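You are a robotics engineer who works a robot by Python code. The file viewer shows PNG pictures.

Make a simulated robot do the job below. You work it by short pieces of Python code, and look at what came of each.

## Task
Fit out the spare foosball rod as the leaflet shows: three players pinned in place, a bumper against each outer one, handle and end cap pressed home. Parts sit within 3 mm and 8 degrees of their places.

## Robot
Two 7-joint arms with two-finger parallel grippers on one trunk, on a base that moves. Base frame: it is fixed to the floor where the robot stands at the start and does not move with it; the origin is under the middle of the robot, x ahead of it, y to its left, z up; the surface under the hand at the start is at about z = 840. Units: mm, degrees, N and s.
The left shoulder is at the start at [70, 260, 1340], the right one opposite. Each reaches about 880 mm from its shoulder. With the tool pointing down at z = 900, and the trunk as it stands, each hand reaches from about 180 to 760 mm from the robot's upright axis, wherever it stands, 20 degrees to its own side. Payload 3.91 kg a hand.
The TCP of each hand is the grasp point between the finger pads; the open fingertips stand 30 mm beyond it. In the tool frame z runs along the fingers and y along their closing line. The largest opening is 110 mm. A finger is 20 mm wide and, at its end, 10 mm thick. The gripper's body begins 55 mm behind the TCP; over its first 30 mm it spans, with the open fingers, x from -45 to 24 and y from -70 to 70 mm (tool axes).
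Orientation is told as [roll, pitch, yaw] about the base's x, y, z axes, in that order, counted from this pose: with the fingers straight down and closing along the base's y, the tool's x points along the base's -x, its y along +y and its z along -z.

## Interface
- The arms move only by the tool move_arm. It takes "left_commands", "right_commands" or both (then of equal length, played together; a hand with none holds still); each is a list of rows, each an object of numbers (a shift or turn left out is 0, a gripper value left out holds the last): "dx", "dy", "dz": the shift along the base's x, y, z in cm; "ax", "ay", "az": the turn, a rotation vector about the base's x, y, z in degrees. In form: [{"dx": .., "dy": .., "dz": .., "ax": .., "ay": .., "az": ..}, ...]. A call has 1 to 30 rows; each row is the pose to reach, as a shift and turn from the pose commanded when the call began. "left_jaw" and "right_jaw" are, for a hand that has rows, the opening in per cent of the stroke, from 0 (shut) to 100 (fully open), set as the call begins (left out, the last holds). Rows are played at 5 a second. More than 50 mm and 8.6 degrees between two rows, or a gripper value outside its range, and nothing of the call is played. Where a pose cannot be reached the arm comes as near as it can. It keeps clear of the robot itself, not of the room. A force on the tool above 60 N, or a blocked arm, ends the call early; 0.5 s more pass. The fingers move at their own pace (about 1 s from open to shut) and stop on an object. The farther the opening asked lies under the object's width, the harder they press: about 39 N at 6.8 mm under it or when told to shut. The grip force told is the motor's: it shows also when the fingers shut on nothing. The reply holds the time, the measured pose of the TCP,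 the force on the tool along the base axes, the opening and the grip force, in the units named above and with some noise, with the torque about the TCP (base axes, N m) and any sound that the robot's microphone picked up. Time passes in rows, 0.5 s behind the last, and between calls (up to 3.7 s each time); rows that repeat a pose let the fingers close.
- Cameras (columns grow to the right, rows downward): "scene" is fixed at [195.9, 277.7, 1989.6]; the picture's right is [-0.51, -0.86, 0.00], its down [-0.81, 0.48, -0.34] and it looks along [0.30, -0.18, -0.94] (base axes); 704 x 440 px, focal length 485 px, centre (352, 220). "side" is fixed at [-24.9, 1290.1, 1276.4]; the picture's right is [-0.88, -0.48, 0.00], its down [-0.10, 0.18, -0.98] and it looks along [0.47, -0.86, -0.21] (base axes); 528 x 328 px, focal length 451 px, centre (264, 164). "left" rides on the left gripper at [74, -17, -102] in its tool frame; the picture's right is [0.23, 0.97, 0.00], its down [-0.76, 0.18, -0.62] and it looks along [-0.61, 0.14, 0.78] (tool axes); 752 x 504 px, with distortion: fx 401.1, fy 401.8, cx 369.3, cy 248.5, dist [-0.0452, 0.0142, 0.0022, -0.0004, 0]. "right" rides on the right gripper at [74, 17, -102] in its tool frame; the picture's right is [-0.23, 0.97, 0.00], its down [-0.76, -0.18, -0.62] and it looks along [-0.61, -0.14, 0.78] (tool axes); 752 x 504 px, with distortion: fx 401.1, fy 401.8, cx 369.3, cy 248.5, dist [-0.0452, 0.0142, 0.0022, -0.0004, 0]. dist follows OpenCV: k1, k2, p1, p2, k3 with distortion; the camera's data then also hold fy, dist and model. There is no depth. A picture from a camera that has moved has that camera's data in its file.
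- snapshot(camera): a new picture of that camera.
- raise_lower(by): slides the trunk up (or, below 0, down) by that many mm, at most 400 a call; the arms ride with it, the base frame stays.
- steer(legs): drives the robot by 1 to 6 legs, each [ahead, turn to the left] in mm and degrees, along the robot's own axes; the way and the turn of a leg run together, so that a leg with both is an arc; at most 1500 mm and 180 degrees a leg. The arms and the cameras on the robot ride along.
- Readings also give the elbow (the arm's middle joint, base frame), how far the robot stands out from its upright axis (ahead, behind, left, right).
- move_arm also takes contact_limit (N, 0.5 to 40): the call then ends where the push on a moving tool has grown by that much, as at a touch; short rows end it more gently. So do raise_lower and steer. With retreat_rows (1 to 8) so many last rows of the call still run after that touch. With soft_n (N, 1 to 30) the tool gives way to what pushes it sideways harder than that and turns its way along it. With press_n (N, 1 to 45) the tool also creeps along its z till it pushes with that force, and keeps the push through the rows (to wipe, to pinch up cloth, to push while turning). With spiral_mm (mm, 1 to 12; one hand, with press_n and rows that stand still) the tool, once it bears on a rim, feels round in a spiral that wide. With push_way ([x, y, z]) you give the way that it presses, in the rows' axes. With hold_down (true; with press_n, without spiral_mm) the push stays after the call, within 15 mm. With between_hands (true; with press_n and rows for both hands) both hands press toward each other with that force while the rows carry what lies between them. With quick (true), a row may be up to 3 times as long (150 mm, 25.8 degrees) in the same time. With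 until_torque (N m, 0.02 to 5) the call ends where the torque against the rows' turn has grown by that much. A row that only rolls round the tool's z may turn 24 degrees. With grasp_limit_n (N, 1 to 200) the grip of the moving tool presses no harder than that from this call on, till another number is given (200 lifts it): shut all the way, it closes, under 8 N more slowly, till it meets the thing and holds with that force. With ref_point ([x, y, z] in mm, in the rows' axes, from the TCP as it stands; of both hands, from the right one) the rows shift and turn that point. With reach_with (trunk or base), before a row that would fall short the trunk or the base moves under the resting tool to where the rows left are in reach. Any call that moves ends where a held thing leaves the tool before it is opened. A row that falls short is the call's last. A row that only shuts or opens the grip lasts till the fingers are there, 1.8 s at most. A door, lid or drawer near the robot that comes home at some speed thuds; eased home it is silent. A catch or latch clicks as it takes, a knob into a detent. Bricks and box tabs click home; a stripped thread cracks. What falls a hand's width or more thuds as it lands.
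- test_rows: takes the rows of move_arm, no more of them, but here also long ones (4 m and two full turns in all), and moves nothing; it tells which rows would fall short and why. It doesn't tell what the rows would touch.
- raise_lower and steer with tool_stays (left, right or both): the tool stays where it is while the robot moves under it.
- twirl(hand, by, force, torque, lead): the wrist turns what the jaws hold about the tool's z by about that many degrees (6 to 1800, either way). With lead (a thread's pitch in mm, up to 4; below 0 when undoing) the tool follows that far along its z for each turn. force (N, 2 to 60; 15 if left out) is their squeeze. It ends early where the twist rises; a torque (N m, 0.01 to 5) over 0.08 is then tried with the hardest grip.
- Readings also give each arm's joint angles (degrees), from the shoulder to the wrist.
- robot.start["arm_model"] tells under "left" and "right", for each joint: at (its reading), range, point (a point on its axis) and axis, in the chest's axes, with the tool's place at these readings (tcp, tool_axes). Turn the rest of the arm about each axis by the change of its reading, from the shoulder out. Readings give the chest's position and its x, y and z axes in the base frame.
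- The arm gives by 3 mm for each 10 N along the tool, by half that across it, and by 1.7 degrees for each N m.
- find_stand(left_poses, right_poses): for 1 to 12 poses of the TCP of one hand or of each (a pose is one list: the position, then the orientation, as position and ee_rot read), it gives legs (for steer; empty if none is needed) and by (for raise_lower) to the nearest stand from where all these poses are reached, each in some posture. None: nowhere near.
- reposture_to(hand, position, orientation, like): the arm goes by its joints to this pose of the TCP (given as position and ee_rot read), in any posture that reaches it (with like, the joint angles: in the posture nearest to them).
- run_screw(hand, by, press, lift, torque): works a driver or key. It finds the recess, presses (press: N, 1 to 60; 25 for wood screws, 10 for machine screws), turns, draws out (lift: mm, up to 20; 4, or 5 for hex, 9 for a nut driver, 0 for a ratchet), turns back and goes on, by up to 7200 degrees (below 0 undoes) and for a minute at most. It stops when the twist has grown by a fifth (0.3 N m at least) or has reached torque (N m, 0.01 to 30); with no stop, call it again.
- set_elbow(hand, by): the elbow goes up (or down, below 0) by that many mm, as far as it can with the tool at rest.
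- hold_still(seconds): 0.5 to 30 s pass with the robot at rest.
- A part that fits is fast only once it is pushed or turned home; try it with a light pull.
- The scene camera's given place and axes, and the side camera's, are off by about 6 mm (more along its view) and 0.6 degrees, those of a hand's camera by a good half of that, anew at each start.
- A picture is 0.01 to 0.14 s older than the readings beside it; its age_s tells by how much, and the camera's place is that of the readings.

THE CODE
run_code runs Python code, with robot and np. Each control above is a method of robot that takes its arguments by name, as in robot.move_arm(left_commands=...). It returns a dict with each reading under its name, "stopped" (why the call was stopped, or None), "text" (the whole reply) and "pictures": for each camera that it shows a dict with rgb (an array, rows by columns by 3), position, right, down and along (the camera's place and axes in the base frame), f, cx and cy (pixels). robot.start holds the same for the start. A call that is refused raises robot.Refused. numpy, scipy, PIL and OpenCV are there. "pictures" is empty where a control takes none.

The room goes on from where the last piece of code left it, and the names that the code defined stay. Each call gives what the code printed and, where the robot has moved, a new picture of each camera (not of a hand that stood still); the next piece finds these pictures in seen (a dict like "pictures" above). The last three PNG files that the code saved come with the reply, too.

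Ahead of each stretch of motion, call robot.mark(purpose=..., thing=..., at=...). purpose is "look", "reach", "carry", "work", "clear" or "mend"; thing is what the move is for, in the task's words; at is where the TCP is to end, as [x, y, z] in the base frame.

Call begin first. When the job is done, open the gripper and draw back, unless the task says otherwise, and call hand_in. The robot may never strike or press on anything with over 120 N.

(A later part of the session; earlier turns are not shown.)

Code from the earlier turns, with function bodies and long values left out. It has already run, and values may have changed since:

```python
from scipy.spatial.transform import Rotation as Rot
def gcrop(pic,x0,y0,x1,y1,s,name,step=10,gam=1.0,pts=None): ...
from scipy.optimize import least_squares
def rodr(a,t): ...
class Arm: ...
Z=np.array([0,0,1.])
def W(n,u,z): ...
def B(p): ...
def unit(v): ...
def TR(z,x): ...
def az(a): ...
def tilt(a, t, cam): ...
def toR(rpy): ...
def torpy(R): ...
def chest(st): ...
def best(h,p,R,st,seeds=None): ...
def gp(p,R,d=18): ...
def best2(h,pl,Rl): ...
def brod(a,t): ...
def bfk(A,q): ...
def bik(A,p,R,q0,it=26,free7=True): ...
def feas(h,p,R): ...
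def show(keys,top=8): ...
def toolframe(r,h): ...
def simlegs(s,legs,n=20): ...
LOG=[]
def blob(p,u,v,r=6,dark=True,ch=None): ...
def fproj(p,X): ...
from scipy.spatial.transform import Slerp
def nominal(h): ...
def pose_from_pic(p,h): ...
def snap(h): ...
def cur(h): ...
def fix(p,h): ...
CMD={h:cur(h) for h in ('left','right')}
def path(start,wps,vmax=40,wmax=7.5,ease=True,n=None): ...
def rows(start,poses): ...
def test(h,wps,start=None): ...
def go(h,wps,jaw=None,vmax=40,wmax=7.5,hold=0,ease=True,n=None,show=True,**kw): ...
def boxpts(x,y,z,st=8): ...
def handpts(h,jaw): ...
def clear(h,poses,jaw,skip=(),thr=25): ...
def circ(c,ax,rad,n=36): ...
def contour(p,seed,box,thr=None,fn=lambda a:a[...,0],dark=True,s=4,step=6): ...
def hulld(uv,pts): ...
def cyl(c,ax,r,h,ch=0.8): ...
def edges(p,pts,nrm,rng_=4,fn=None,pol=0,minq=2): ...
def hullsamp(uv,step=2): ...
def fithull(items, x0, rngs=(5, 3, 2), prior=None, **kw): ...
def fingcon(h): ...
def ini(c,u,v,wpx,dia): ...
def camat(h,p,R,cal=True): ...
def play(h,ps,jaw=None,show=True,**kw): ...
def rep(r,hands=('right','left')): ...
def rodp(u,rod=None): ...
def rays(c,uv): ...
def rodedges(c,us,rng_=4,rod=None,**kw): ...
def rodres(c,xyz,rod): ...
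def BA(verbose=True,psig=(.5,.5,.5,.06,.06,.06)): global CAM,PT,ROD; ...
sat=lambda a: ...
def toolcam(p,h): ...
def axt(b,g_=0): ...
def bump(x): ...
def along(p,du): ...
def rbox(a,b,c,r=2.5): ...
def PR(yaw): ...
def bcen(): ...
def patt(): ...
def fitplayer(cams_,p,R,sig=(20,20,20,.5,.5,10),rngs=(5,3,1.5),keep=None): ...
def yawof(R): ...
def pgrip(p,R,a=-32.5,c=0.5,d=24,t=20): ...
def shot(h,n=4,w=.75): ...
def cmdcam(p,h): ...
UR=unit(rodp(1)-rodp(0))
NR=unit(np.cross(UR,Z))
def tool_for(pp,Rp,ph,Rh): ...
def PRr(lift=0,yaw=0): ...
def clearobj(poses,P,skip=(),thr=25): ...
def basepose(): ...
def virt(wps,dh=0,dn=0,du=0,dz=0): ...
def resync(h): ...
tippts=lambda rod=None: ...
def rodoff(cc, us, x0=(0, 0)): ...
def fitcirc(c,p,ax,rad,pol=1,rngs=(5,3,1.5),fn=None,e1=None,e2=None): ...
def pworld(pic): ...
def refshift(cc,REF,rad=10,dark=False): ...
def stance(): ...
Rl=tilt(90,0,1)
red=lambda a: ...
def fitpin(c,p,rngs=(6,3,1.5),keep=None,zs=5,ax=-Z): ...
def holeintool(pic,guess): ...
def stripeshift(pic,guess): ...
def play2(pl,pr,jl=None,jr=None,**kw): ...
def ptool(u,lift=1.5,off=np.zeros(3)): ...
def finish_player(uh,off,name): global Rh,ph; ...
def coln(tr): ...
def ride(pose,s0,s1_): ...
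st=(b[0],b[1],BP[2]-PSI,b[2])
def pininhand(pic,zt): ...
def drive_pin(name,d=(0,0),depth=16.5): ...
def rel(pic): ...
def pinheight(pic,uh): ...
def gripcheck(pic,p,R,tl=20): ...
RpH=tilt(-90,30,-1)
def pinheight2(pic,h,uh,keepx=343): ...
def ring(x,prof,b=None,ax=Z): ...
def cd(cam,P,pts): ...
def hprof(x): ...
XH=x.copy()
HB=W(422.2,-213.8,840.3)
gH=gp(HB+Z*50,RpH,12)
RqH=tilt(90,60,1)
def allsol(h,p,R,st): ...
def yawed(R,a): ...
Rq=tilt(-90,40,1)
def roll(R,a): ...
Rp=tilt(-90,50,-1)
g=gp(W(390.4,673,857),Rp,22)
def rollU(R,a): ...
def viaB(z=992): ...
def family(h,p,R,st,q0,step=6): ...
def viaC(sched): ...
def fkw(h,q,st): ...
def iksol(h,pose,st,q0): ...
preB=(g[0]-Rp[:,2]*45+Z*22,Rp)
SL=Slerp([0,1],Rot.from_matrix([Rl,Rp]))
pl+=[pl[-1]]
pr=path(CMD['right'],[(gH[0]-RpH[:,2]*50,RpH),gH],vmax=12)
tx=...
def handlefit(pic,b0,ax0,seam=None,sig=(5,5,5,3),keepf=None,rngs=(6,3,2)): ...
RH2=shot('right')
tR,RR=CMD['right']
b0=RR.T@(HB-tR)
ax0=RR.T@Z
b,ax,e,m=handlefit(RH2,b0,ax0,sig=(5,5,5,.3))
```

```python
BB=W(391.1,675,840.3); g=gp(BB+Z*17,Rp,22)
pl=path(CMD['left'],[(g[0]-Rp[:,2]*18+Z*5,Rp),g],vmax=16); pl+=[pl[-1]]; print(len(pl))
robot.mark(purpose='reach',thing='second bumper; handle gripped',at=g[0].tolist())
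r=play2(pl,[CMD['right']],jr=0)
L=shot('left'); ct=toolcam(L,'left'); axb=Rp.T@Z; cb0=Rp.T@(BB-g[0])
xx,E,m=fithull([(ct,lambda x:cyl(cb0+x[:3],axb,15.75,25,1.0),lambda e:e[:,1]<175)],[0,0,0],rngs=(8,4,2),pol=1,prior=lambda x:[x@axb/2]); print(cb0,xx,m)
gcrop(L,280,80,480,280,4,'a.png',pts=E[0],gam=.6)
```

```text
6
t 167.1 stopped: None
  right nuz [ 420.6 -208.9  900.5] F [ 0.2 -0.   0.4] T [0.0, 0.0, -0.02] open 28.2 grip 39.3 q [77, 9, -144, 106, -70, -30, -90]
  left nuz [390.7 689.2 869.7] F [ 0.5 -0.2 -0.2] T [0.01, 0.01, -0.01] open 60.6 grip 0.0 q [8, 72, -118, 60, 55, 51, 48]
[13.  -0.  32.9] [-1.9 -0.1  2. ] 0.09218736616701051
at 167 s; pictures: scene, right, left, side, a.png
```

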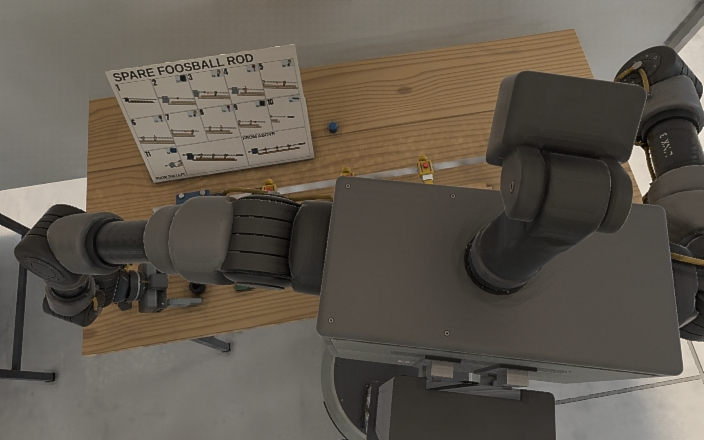

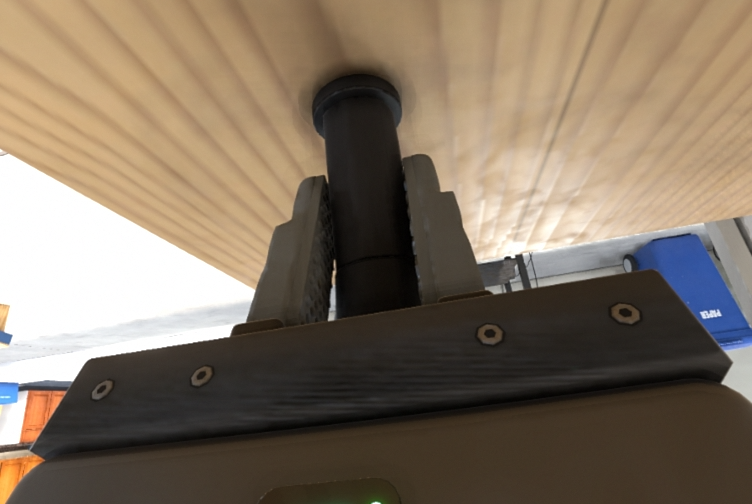

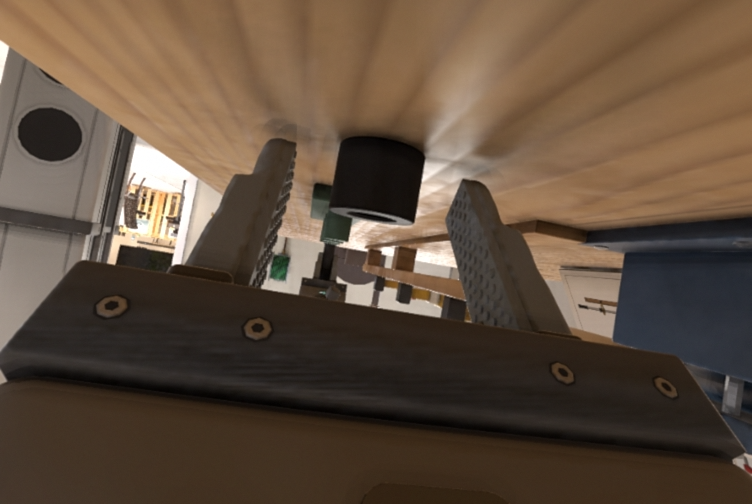

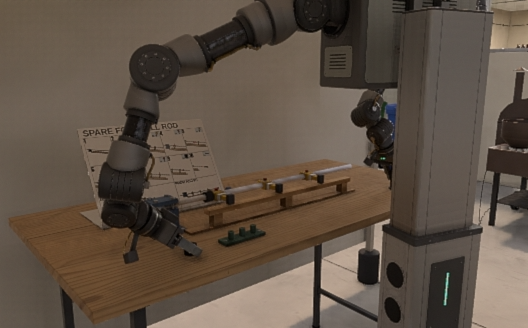

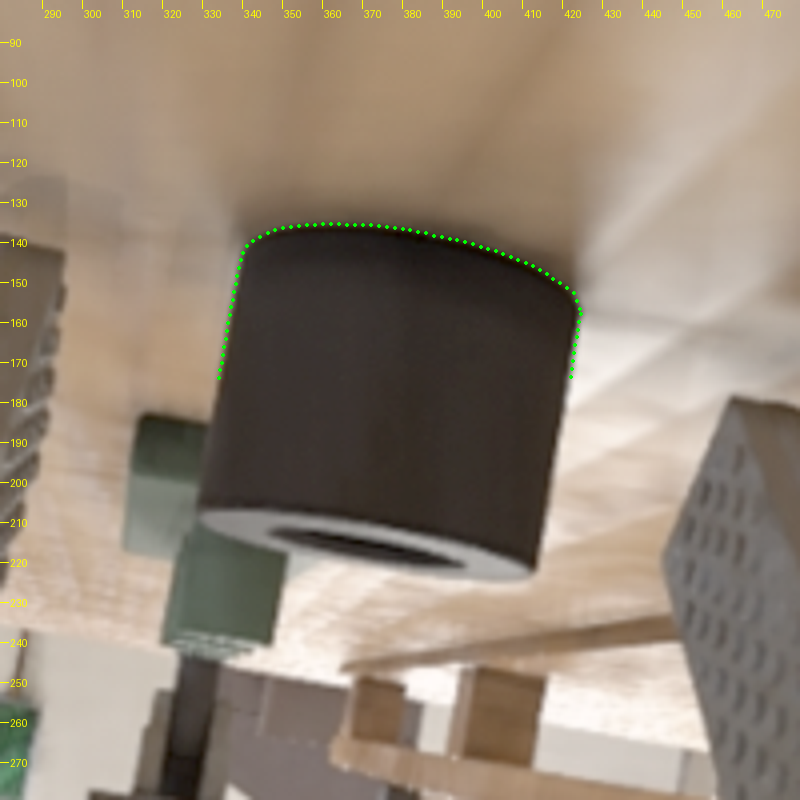

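```python
r=play('left',[CMD['left']],jaw=0)
LB0=shot('left'); ct=toolcam(LB0,'left')
gcrop(LB0,280,80,480,280,4,'a.png',gam=.6)
RH3=shot('right')
b,ax,e,m=handlefit(RH3,b,ax0,sig=(5,5,5,.3),keepf=lambda e:e[:,1]<152); print(b,ax*100,m)
gcrop(RH3,260,50,480,330,3,'b.png',pts=e,gam=.6)
```

```text
t 168.3 stopped: None
  left nuz [390.7 690.5 870.4] Fm [ 0.1 -0.1 -0.1] T [-0.01, 0.01, -0.01] open 30.2 grip 38.8 q [8, 72, -118, 60, 55, 51, 48]
  cam-pose [391.5 691.7 870.5] err [ 0.4 -0.1 -0.9] [0.11, -0.03, 0.09]
[23.3  0.5 53.1] [-50.    0.  -86.6] 0.09779634993683928
at 168 s; pictures: scene, left, side, a.png, b.png
```

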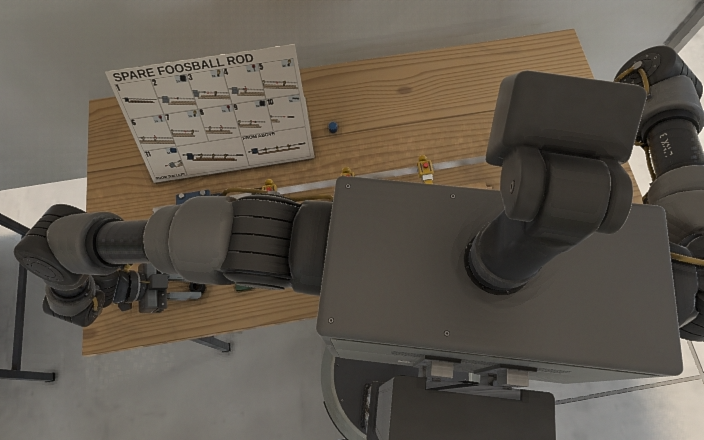

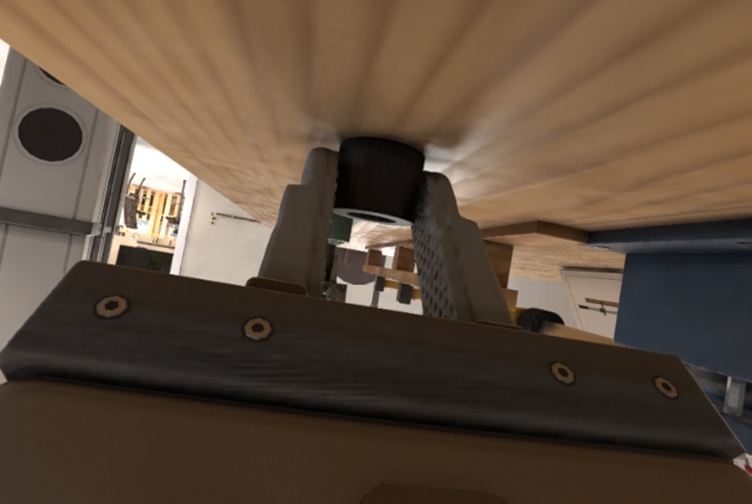

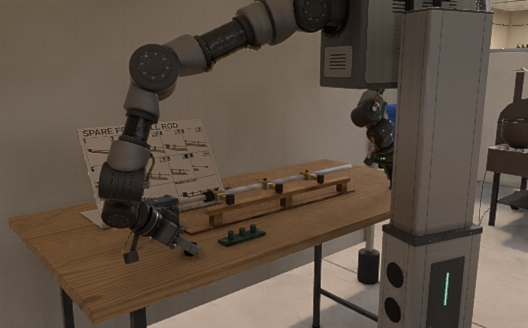

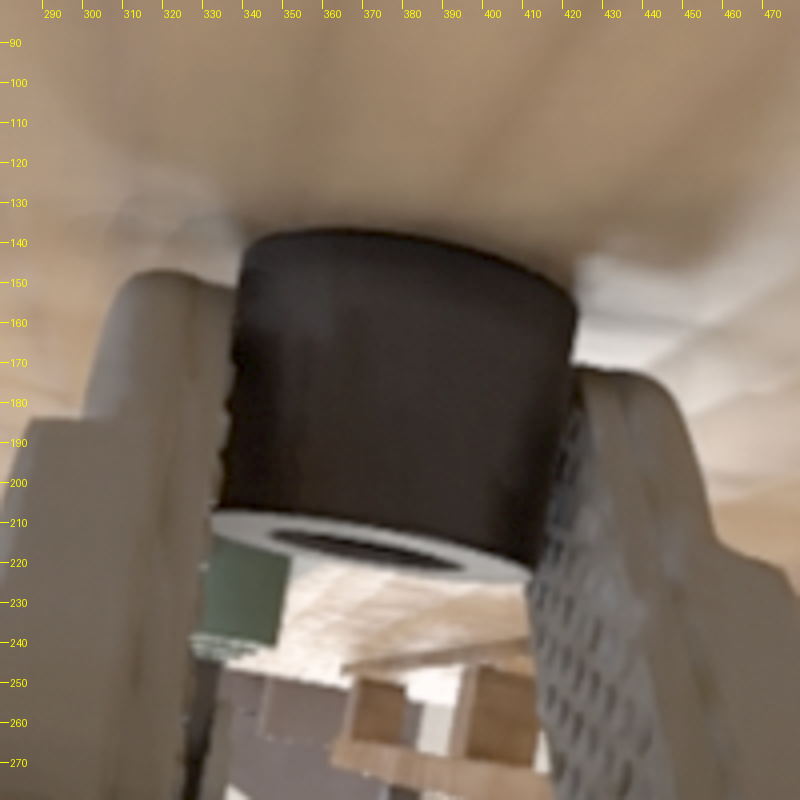

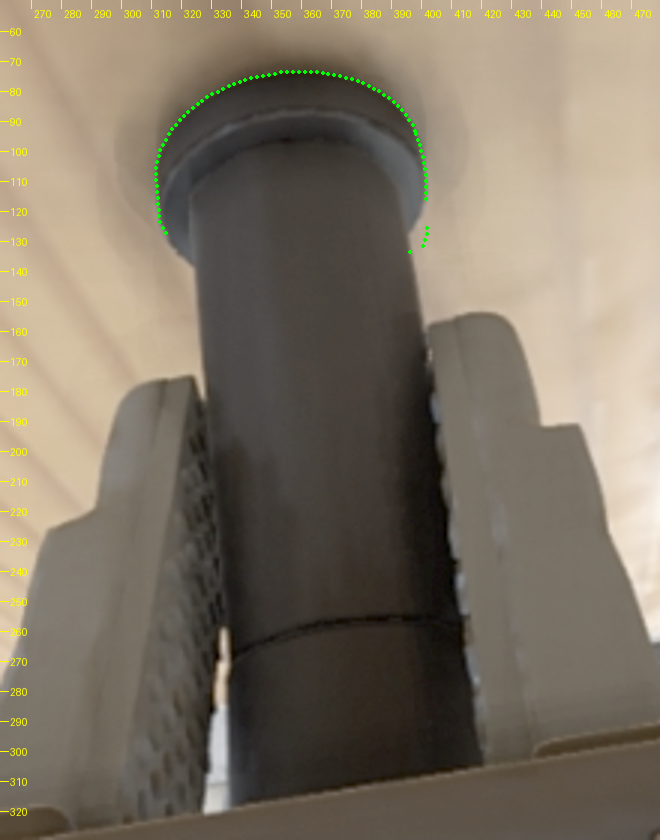

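```python
cB=np.array([1.9,0,26.0]); aB=Rp.T@Z      # bumper centre, and its 'top' axis in the left tool
bH=np.array([23.8,0.3,54.0]); aH=RpH.T@Z   # handle mouth centre and its axis (toward knob) in right tool
def alignR(Rnom,a_tool,a_world):
    v=Rnom@a_tool; k=np.cross(v,a_world); ang=np.arcsin(np.linalg.norm(k)); 
    return (Rot.from_rotvec(unit(k)*ang).as_matrix() if ang>1e-6 else np.eye(3))@Rnom
RqB=alignR(Rq,aB,UR); RqH=alignR(tilt(90,60,1),aH,-UR)
def btool(u,off=np.zeros(3),R=None):
    R=RqB if R is None else R; return rodp(u)+off-R@cB,R
def htool(u,off=np.zeros(3)): return rodp(u)+off-RqH@bH,RqH
DZ=150
endL=btool(-184,Z*DZ)
sched=[(440,630,975,48,20),(520,450,998,45,62),(560,220,1015,42,118),(575,20,1050,40,162)]
wl=[(CMD['left'][0]+W(0,0,55),Rp)]+viaC(sched)+[endL]
pl=path(CMD['left'],wl,vmax=44,wmax=7.7)
SH=Slerp([0,1],Rot.from_matrix([RpH,RqH]))
endR=htool(-268,W(-60,0,DZ+10))
pr=path(CMD['right'],[(CMD['right'][0]+Z*45,RpH),(W(460,-270,1030),SH(.45).as_matrix()),endR],vmax=25,wmax=5.5)
print(len(pl),len(pr))
clear('left',pl,30,thr=45,skip=('b1',)); clear('right',pr,28,thr=45,skip=('handle',))
print('bumper z',[int((p_+R_@cB)[2]) for p_,R_ in pl]); print('handle mouth',[np.round(B(p_+R_@bH)).astype(int).tolist() for p_,R_ in pr])
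pl2=pl[::2]+[pl[-1]]; pr2=(pr+[pr[-1]]*40)[:len(pl)][::2]+[pr[-1]]
print(robot.test_rows(left_commands=rows(CMD['left'],pl[:28]),right_commands=rows(CMD['right'],(pr+[pr[-1]]*30)[:len(pl[:28])]))['text'])
print(robot.test_rows(left_commands=rows(CMD['left'],pl2),right_commands=rows(CMD['right'],pr2))['text'])
print(max(np.degrees(Rot.from_matrix(R_@CMD['left'][1].T).magnitude()) for _,R_ in pl))
```

```text
27 19
near: {('finger', 'table'): (36.6, 0), ('finger', 'P1'): (25.7, 8), ('finger', 'P2'): (39.1, 13)} of 27
near: {} of 19
bumper z [884, 918, 941, 955, 962, 967, 971, 974, 977, 980, 983, 985, 987, 989, 991, 994, 998, 1003, 1009, 1016, 1024, 1030, 1037, 1043, 1050, 1055, 1058]
handle mouth [[422, -214, 859], [422, -214, 884], [423, -211, 901], [427, -211, 916], [432, -214, 930], [438, -219, 943], [445, -225, 955], [452, -231, 966], [458, -236, 977], [464, -239, 988], [470, -241, 998], [476, -245, 1009], [482, -248, 1020], [488, -251, 1031], [495, -255, 1041], [502, -259, 1050], [508, -263, 1059], [514, -266, 1065], [517, -268, 1068]]
left hand would fall short: row 27 (row 27: the arm would meet the robot's body; short by 3.0 mm and 49.0 degrees; another posture of the arm reaches the last pose; with reach_with the robot looks for a place from which the rows are in reach)
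left hand would fall short: row 14, 15 (row 14: the arm would meet the robot's body; short by 8.0 mm and 50.0 degrees; another posture of the arm reaches the last pose; with reach_with the robot looks for a place from which the rows are in reach)
179.89001091697241
at 168 s; pictures: scene, side
```

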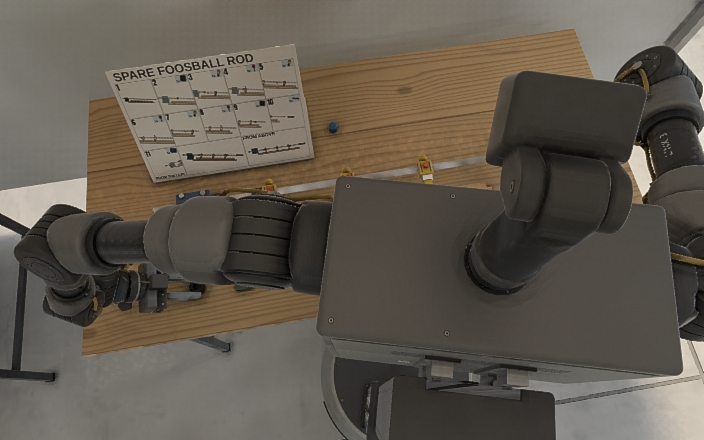

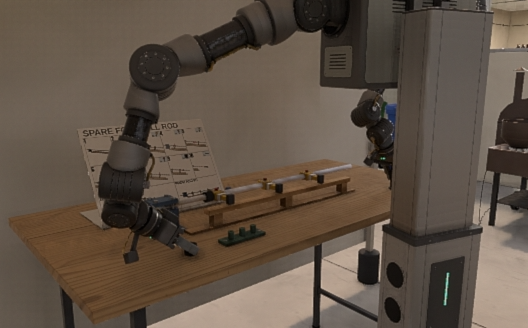

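```python
def rows(start,poses):
    out=[]; prev=np.zeros(3)
    for p,R in poses:
        d=(p-start[0])/10; a=Rot.from_matrix(R@start[1].T).as_rotvec(degrees=True); n_=np.linalg.norm(a)
        if n_>90:
            a2=a*(1-360/n_)
            if np.linalg.norm(a2-prev)<np.linalg.norm(a-prev): a=a2
        prev=a
        out.append(dict(dx=float(d[0]),dy=float(d[1]),dz=float(d[2]),ax=float(a[0]),ay=float(a[1]),az=float(a[2])))
    return out
tx=robot.test_rows(left_commands=rows(CMD['left'],pl),right_commands=rows(CMD['right'],(pr+[pr[-1]]*30)[:len(pl)]))['text']; print(tx)
if 'every row' in tx:
    robot.mark(purpose='carry',thing='second bumper to the rod tip; handle held ready',at=btool(-184)[0].tolist())
    r=play2(pl,pr); print([l for l in r['text'].split('\n') if 'chest pos' in l or 'trunk' in l or 'elbow' in l])
```

```text
every row is in reach
t 174.3 stopped: None
  right nuz [ 517.  -328.2 1073.1] F [-0.8 -0.8 -0.5] T [0.01, 0.03, 0.02] open 28.1 grip 39.0 q [86, 50, -126, 63, -44, 74, -170]
  left nuz [ 576.5 -167.3 1074.3] F [-0.6  0.1  0.8] T [0.01, -0.01, 0.02] open 30.2 grip 38.8 q [76, -8, -96, 73, -41, -14, -93]
['left_elbow: [647.9, 2.5, 1315.5]', 'right_elbow: [140.2, -503.2, 1372.7]', 'trunk travel left (down, up): [-921.0, 19.0]', 'chest position: [197.2, 119.2, 1410.6]']
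at 174 s; pictures: scene, right, left, side
```

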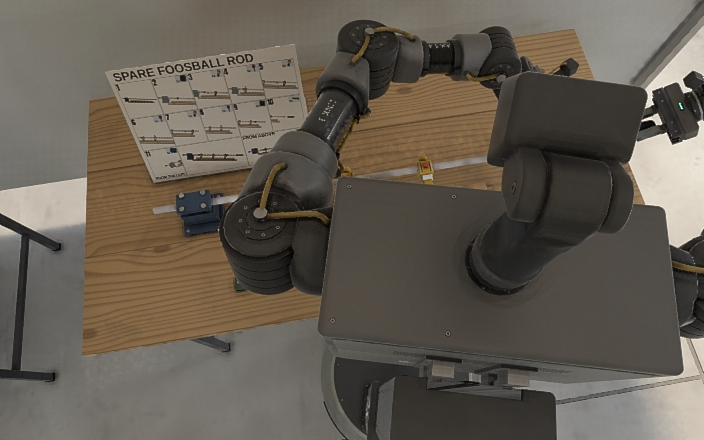

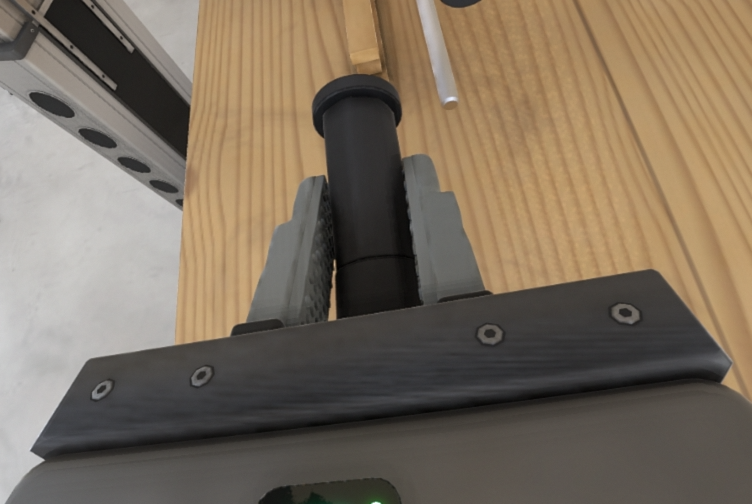

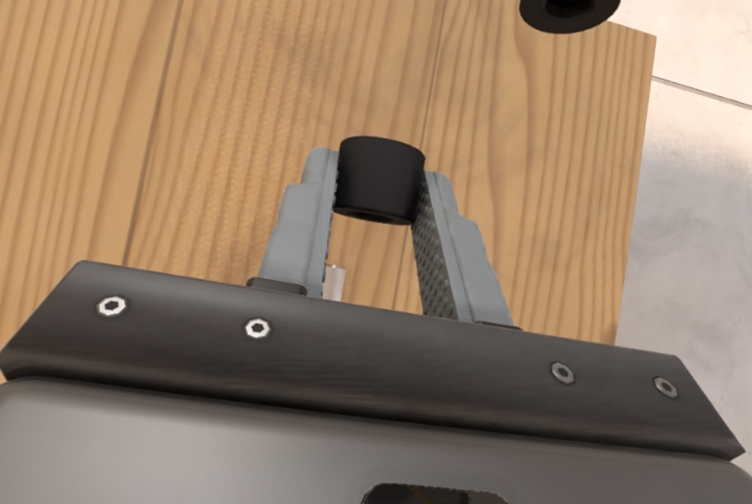

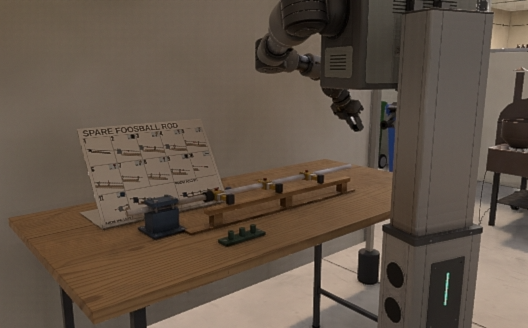

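```python
LT0=shot('left',6); RT0=shot('right',6)
print(B(CMD['right'][0]),B(RT0['meas'][0]),B(CMD['left'][0]),B(LT0['meas'][0]))
test('right',[htool(-200,W(-10,0,DZ)),htool(-165,Z*DZ),htool(-75,Z*DZ)])
test('left',[btool(-100,Z*DZ),btool(-10,Z*DZ),btool(-10,Z*DZ,tilt(-90,0,1)),btool(59,Z*DZ,tilt(-90,0,1))])
clear('left',[btool(-184,Z*z_) for z_ in (100,50,20,0)],30,thr=60); clear('right',[htool(-268,W(-60,0,10))],28,thr=60,skip=('handle',))
gcrop(LT0,500,0,640,60,6,'a.png',gam=.4); gcrop(RT0,400,0,500,130,6,'b.png',gam=.9)
```

```text
[ 516.3 -326.7 1074.9] [ 515.7 -326.6 1075.1] [ 577.  -165.8 1077. ] [ 575.4 -166.6 1075.8]
every row is in reach
every row is in reach
near: {('finger', 'rod'): (9.7, 3), ('body', 'rod'): (23.1, 3), ('finger', 'table'): (58.6, 3)} of 4
near: {} of 1
at 174 s; pictures: scene, side, a.png, b.png
```

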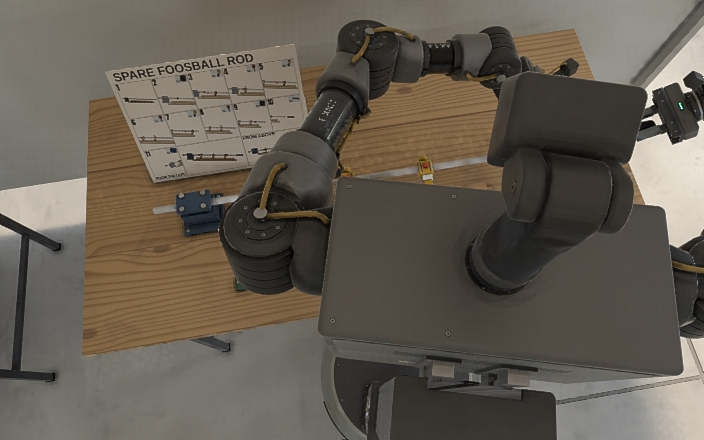

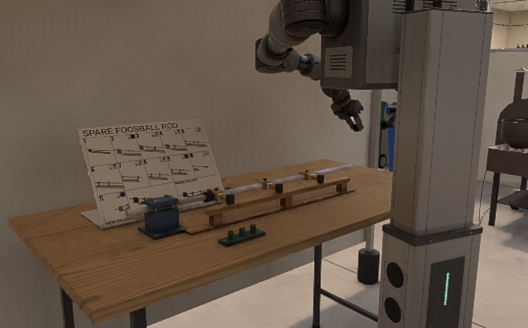

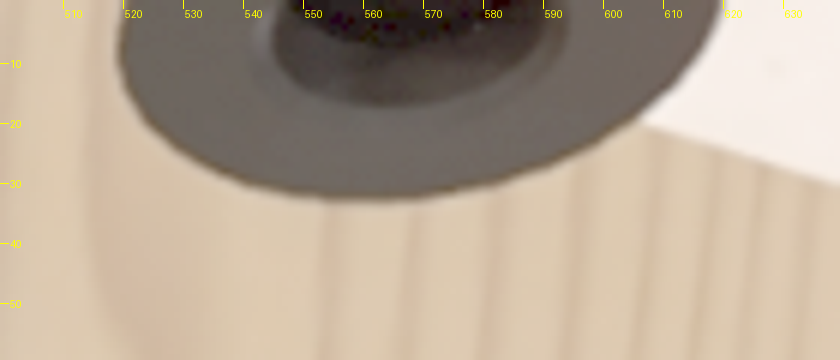

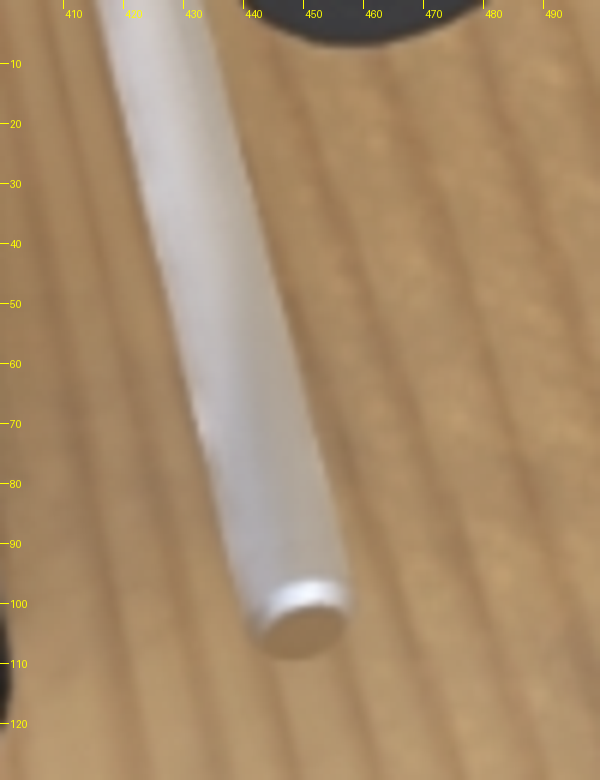

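```python
robot.mark(purpose='carry',thing='second bumper down to the rod tip',at=btool(-184)[0].tolist())
old={h:CMD[h] for h in CMD}
r=rep(robot.raise_lower(by=-DZ))
for h in CMD:
    resync(h); print(h,B(CMD[h][0]-old[h][0]))
print([l for l in r['text'].split('\n') if 'chest pos' in l or 'trunk' in l or 'elbow' in l])
LT1=shot('left',6); gcrop(LT1,280,110,480,330,4,'a.png',gam=.7)
```

```text
t 176.6 stopped: None
  right nuz [ 515.3 -327.8  923.6] F [ 0.3 -0.3 -0.2] T [0.02, 0.03, 0.03] open 28.1 grip 39.0 q [86, 50, -127, 63, -41, 74, -168]
  left nuz [ 575.9 -166.3  924.7] F [-0.3 -0.1  0.3] T [0.02, 0.02, 0.01] open 30.2 grip 39.4 q [75, -8, -96, 73, -40, -14, -93]
left [  -0.6   -0.7 -152.4]
right [  -1.    -0.6 -150.7]
['left_elbow: [644.3, 2.9, 1168.1]', 'right_elbow: [139.8, -507.4, 1228.2]', 'trunk travel left (down, up): [-771.0, 169.0]', 'chest position: [198.0, 119.8, 1263.2]']
at 177 s; pictures: scene, right, left, side, a.png
```

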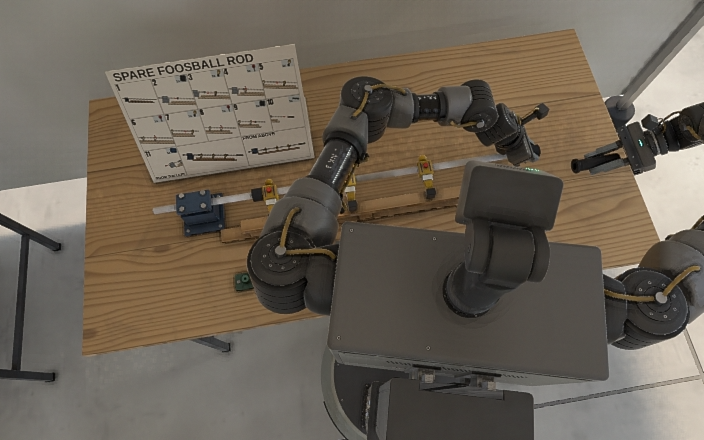

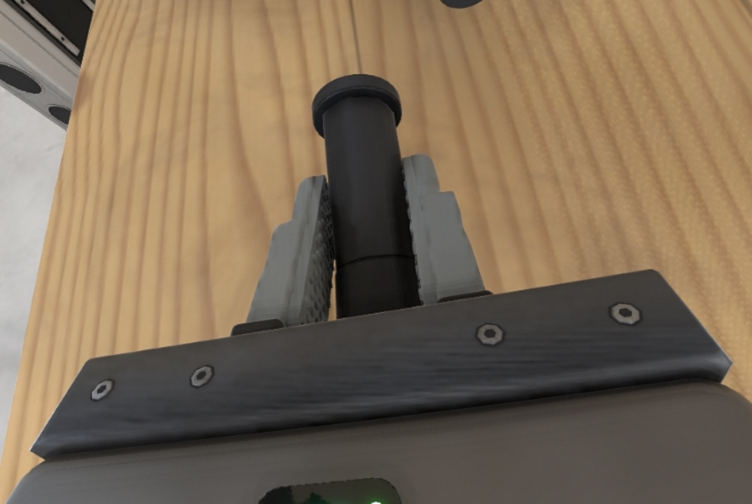

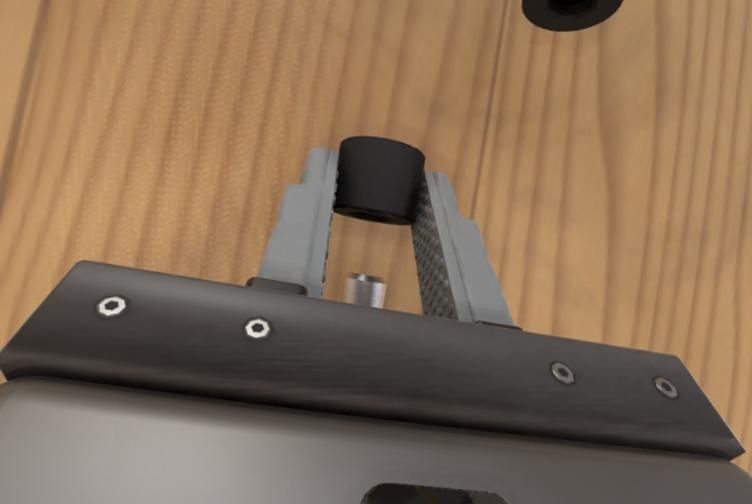

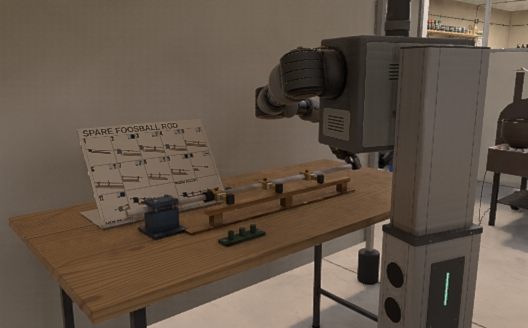

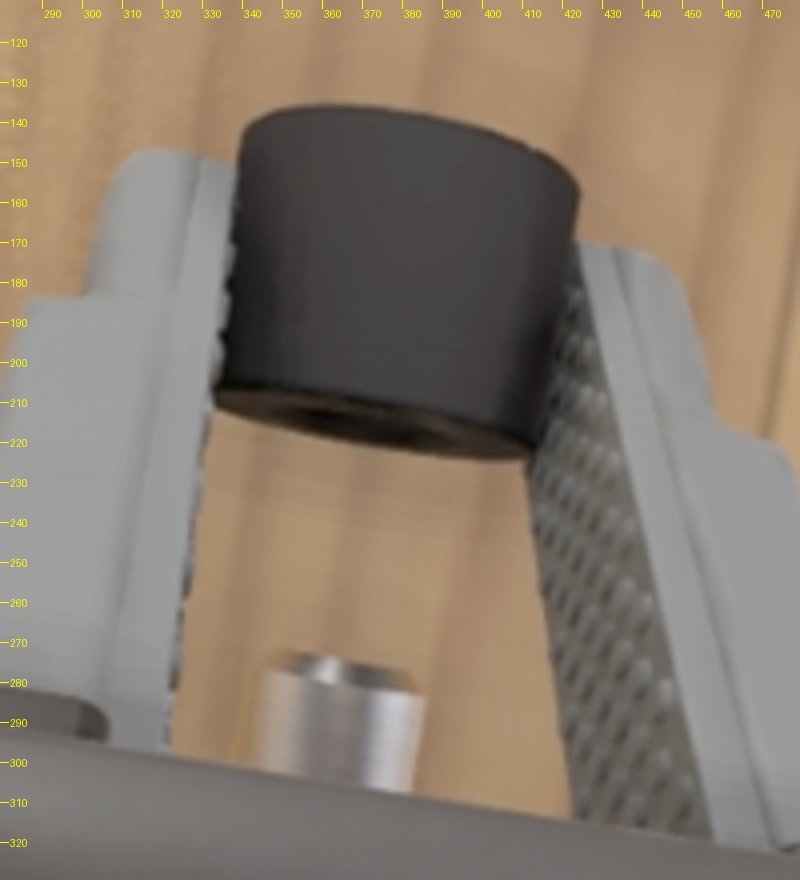

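```python
ct=toolcam(LT1,'left')
e1=unit(np.cross([0,1,0],aB))
def bfit(ct,keep):
    xx,E,m=fithull([(ct,lambda x:cyl(cB+x[:3]-unit(aB+e1*np.radians(x[3]))*12.5,unit(aB+e1*np.radians(x[3])),15.75,25,0.7),keep)],[0,0,0,0],rngs=(5,3,2),pol=1,prior=lambda x:[x[3]/.5])
    return xx,E[0],m
xx,eb,m=bfit(ct,lambda e:(e[:,1]<146)|((e[:,0]>400)&(e[:,1]<168))|((e[:,1]>205)&(e[:,0]>336)&(e[:,0]<408))); print('bumper',cB+xx[:3],xx[3],m)
tL,RL=LT1['meas']; tm=(tL+CMD['left'][0])/2
tip0=RqB.T@(rodp(-151.3)-tm); print('tip predicted',tip0)
def rodtip(c,ax,L=40): return np.r_[circ(c,ax,5.9,48),circ(c+ax*2,ax,7.9,48),circ(c+ax*L,ax,7.9,48)]
xt,E,m=fithull([(ct,lambda x:rodtip(tip0+x,aB),lambda e:e[:,1]<296+(e[:,0]-340)*.14)],[0,0,0],rngs=(5,3,1.5),pol=0,prior=lambda x:[x@e1/3]); print('tip',tip0+xt,m)
d=(tip0+xt)-(cB+xx[:3]); print('tip minus bumper centre, bench',B(RqB@d),' predicted',B(RqB@(tip0-cB)))
gcrop(LT1,320,120,440,320,5,'a.png',gam=.8,pts=np.r_[eb,E[0]])
gcrop(LT1,330,260,400,315,14,'b.png',gam=1,pts=fproj(ct,rodtip(tip0+xt,aB,10)))
```

```text
bumper [ 1.3  0.  27.4] 0.5764978096294512 0.0658434265090122
tip predicted [-22.2  -0.3   2.6]
tip [-20.1   0.6   1. ] 0.10528584838317556
tip minus bumper centre, bench [-0.5 33.4  6.4]  predicted [ 0.3 33.5  2.4]
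at 177 s; pictures: a.png, b.png
```

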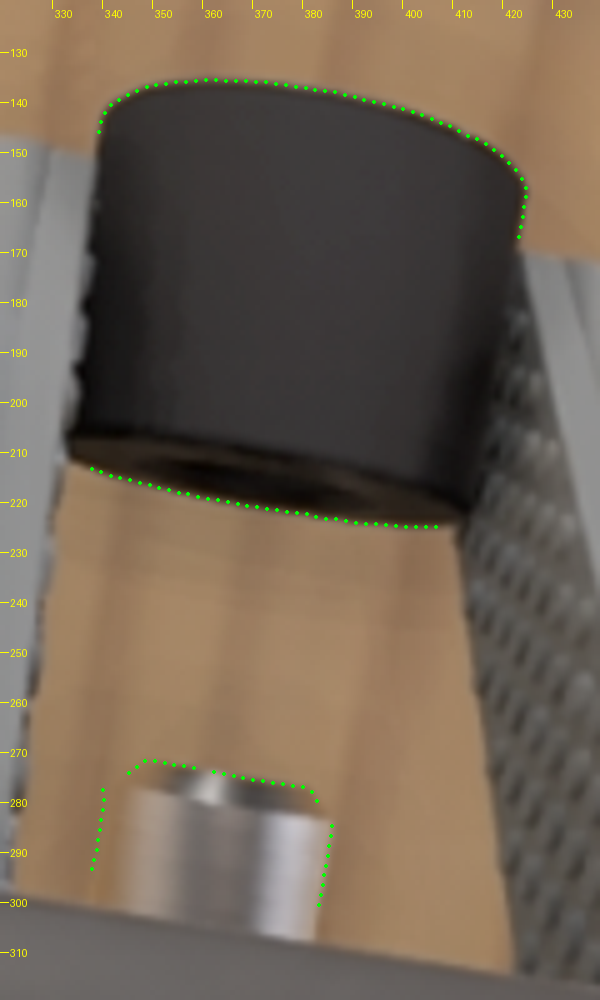

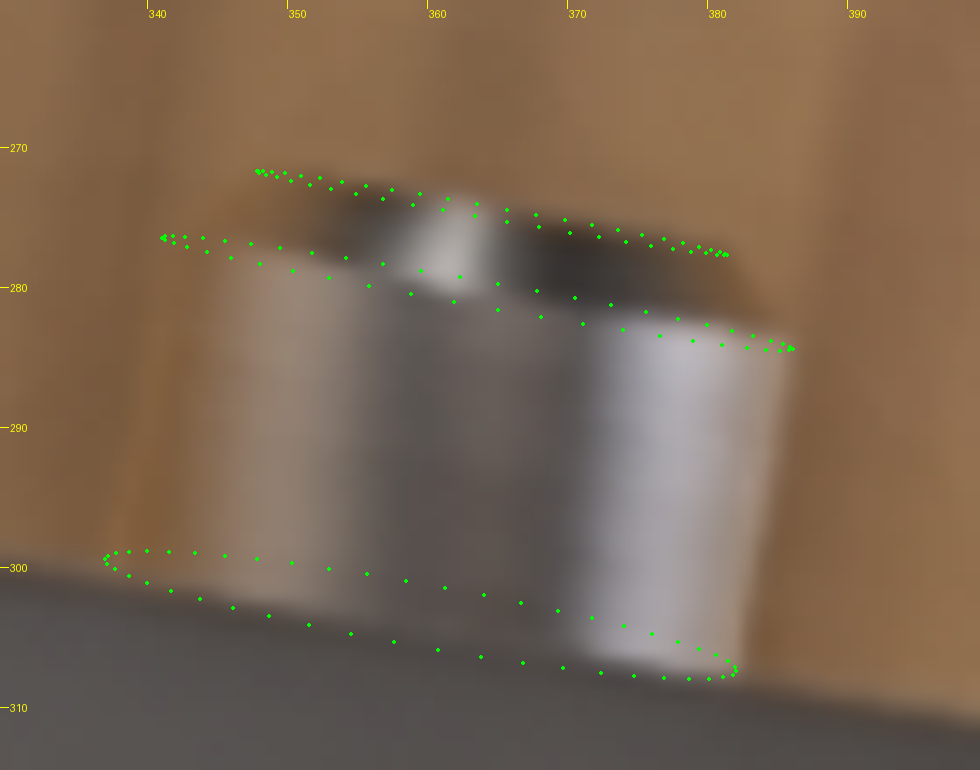

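```python
RT1=shot('right',6); cR=cmdcam(RT1,'right')
Rm=LT1['meas'][1]
cw=tm+RqB@(cB+xx[:3]); print('bumper by size',B(cw),'rod',B(rodp(-184)))
view=unit(cw-cmdcam(LT1,'left')['position'])
for nm,pic,dz_ in (('low',RT1,0),('high',RT0,None)):
    cR=cmdcam(pic,'right')
    c0=cw if dz_==0 else (LT0['meas'][0]*.25+LT0['cmd'][0]*.75)+RqB@(cB+xx[:3])
    x2,E,m=fithull([(cR,lambda x:cyl(c0+view*x[0]+NR*x[1]-UR*12.5,UR,15.75*(1+x[0]/148),25,0.7),lambda e:(e[:,1]>1.5))],[0,0],rngs=(8,4,2),pol=1)
    print(nm,x2,m,len(E[0]),'centre',B(c0+view*x2[0]+NR*x2[1]))
gcrop(RT0,420,0,500,30,12,'a.png',gam=.8,pts=E[0])
# rod tip in the high picture, as a check on the right camera
cR=cmdcam(RT0,'right'); print(fproj(cR,rodp(-151.3)))
```

```text
bumper by size [ 576.6 -185.3  904.5] rod [ 577.  -184.   908.3]
low [-0.7 -1.4] 0.05260002454301116 21 centre [ 575.3 -185.1  905.2]
high [-0.2 -0. ] 0.0685506252311825 20 centre [ 576.5 -184.6 1056.8]
[451.9 108.3]
at 177 s; pictures: a.png
```

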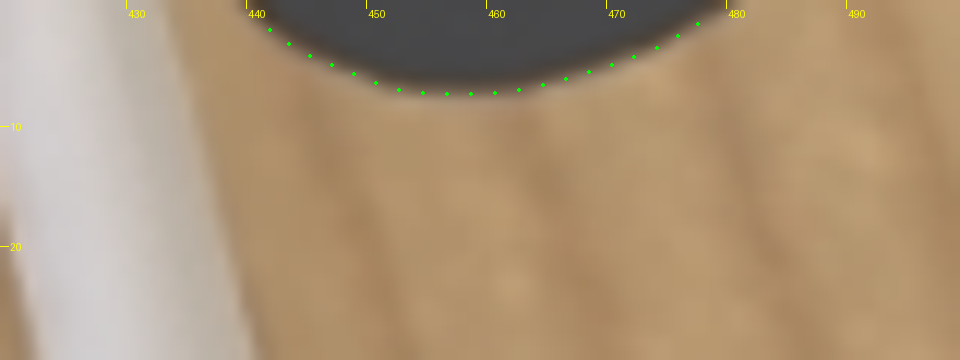

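```python
tB0=CMD['left'][0]+W(-.5,0,4.6)   # tool with the bumper centre on the axis at u=-184.7
def bl(u,o=np.zeros(3)): return tB0+UR*(u+184.7)+o,RqB
robot.mark(purpose='carry',thing='second bumper on to the rod',at=bl(-130)[0].tolist())
r=go('left',[bl(-175),bl(-168),bl(-130)],vmax=6,ease=False,hold=2,contact_limit=10)
```

```text
t 178.6 stopped: stopped in row 7 (left hand): the force on the tool changed by as much as was asked; the commanded pose now lies on the row's line, as far along as the tool got
  left nuz [ 575.9 -140.2  929.9] F [-1.1  0.7 -1.5] T [0.04, 0.04, -0.04] open 30.2 grip 38.9 q [76, -4, -96, 80, -41, -16, -91]
  text ["stopped in row 7 (left hand): the force on the tool changed by as much as was asked; the commanded pose now lies on the row's line, as far along as the tool got"]
  cam-pose [ 577.2 -140.4  929.5] err [  1.1 -28.5   0.3] [0.09, 0.06, 0.14]
at 179 s; pictures: scene, left, side
```

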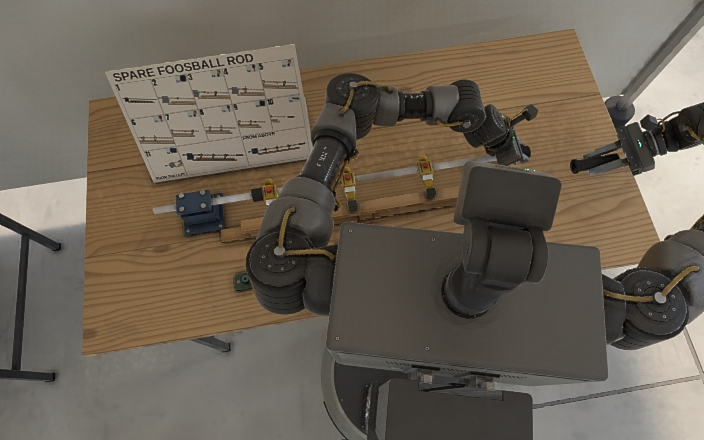

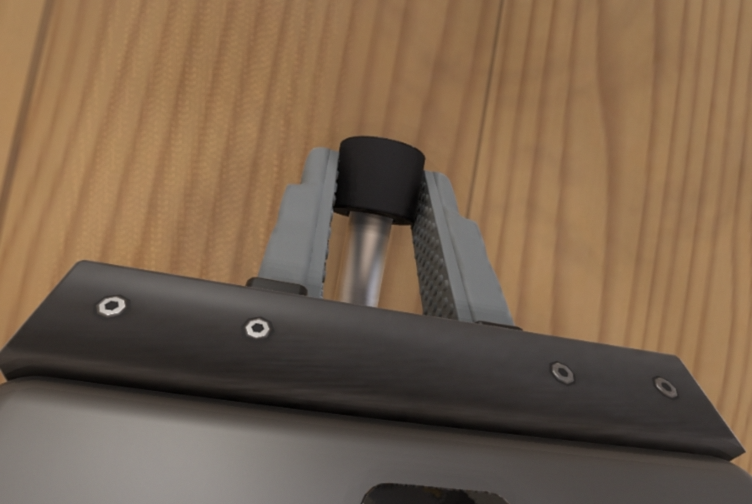

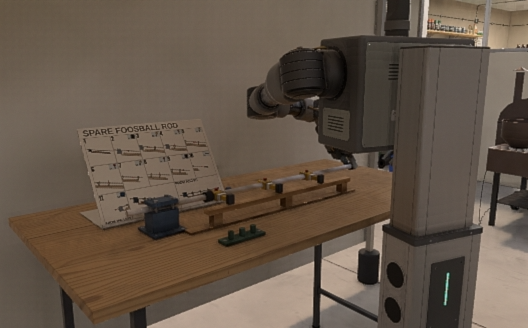

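```python
LT2=shot('left',6); ct=toolcam(LT2,'left')
xx2,eb,m=bfit(ct,lambda e:(e[:,1]<146)|((e[:,0]>400)&(e[:,1]<168))|((e[:,1]>205)&(((e[:,0]>336)&(e[:,0]<347))|((e[:,0]>396)&(e[:,0]<408))))); print('bumper',cB+xx2[:3],xx2[3],m)
gcrop(LT2,320,120,440,320,5,'a.png',gam=.7,pts=eb)
print(r['text'][:700])
for l in LOG:
    if l.get('t',0)<60 and 'right_position' in l and abs(B(np.array(l['right_position']))[0]-577)<8: print(l['t'],B(np.array(l['right_position'])),B(np.array(l['right_ft_force'])),l['right_opening'],(l['stopped'] or '')[:50])
```

```text
bumper [ 1.3  0.  27.4] 0.5303059396238038 0.06457231079770054
t: 178.6
left_position: [486.2, -339.0, 929.9]
left_ee_rot: [0.2, 40.0, 69.0]
left_ft_force: [-0.8, 1.1, -1.5]
left_ft_torque: [0.05, 0.02, -0.04]
left_opening: 30.2
left_grasp_force: 38.9
left_joint angles: [75.8, -4.0, -96.0, 79.8, -41.3, -16.0, -91.3]
left_elbow: [663.4, 20.6, 1168.3]
right_position: [362.8, -492.7, 922.4]
right_ee_rot: [0.5, 59.7, -110.6]
right_ft_force: [0.5, -0.7, -0.3]
right_ft_torque: [0.03, 0.0, 0.0]
right_opening: 28.1
right_grasp_force: 39.1
right_joint angles: [85.7, 49.7, -126.8, 63.4, -40.8, 73.5, -167.8]
right_elbow: [139.8, -507.4, 1228.2]
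left joints allow a turn about the tool's z of: [120.0, -220.0]
trunk travel left (down, up): [-773.0, 167.0]
robot x, y,
20.9 [ 577.7 -228.4  923.3] [ 0.4 -0.1 -0.7] 30.8 
21.8 [ 576.3 -189.5  926.5] [-0.4 -0.3  0.2] 30.8 
24.4 [ 575.4 -142.7  924.7] [-1.  -0.7 -3.3] 30.8 
28.3 [576.2 219.6 922.8] [-0.7  0.2  0.3] 30.7 
31.2 [576.1 476.4 923.2] [ 2.5 -0.6  0.2] 30.7 
32.5 [578.4 476.4 924. ] [-0.4  0.5  0.6] 30.7 
33.5 [578.6 476.4 923.8] [-0.8 -0.9 -0.2] 51.5
at 179 s; pictures: a.png
```

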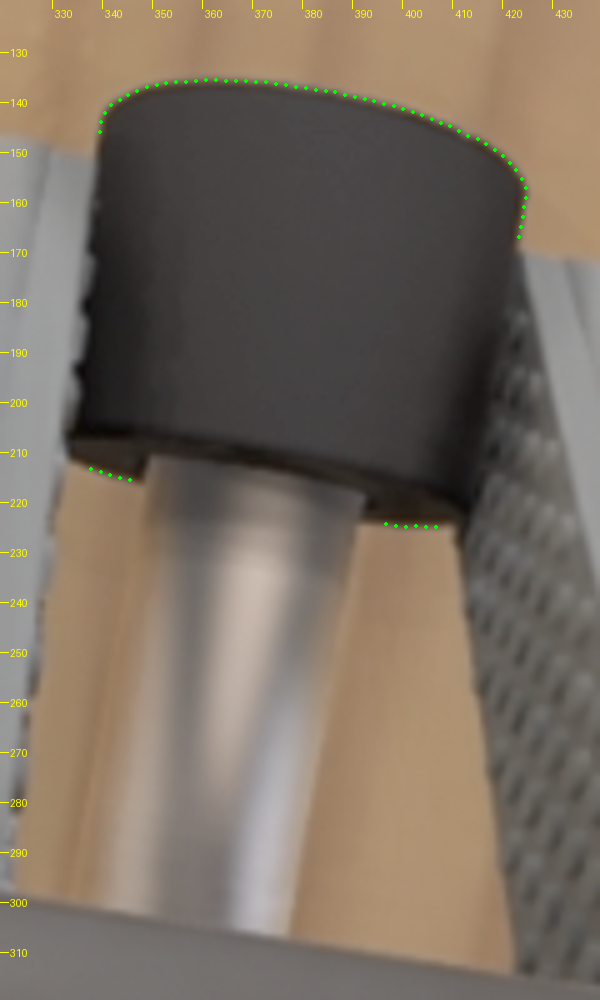

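```python
uc=(CMD['left'][0]-tB0)@UR-184.7; CMD['left']=bl(uc); print(uc)
oB=W(-.3,0,-.5)
robot.mark(purpose='carry',thing='second bumper on to the rod',at=bl(-125)[0].tolist())
r=go('left',[bl(-125,oB)],vmax=6,ease=False,hold=2,contact_limit=12)
```

```text
-158.53658747944638
t 180.5 stopped: None
  left nuz [ 575.1 -109.9  928. ] Fm [0.1 0.3 0.4] T [0.01, -0.02, 0.01] open 30.2 grip 39.6 q [76, 1, -96, 87, -41, -18, -90]
  cam-pose [ 575.4 -109.9  928.8] err [-0.4 -3.1  0.1] [-0.19, 0.07, 0.22]
at 181 s; pictures: scene, left, side
```

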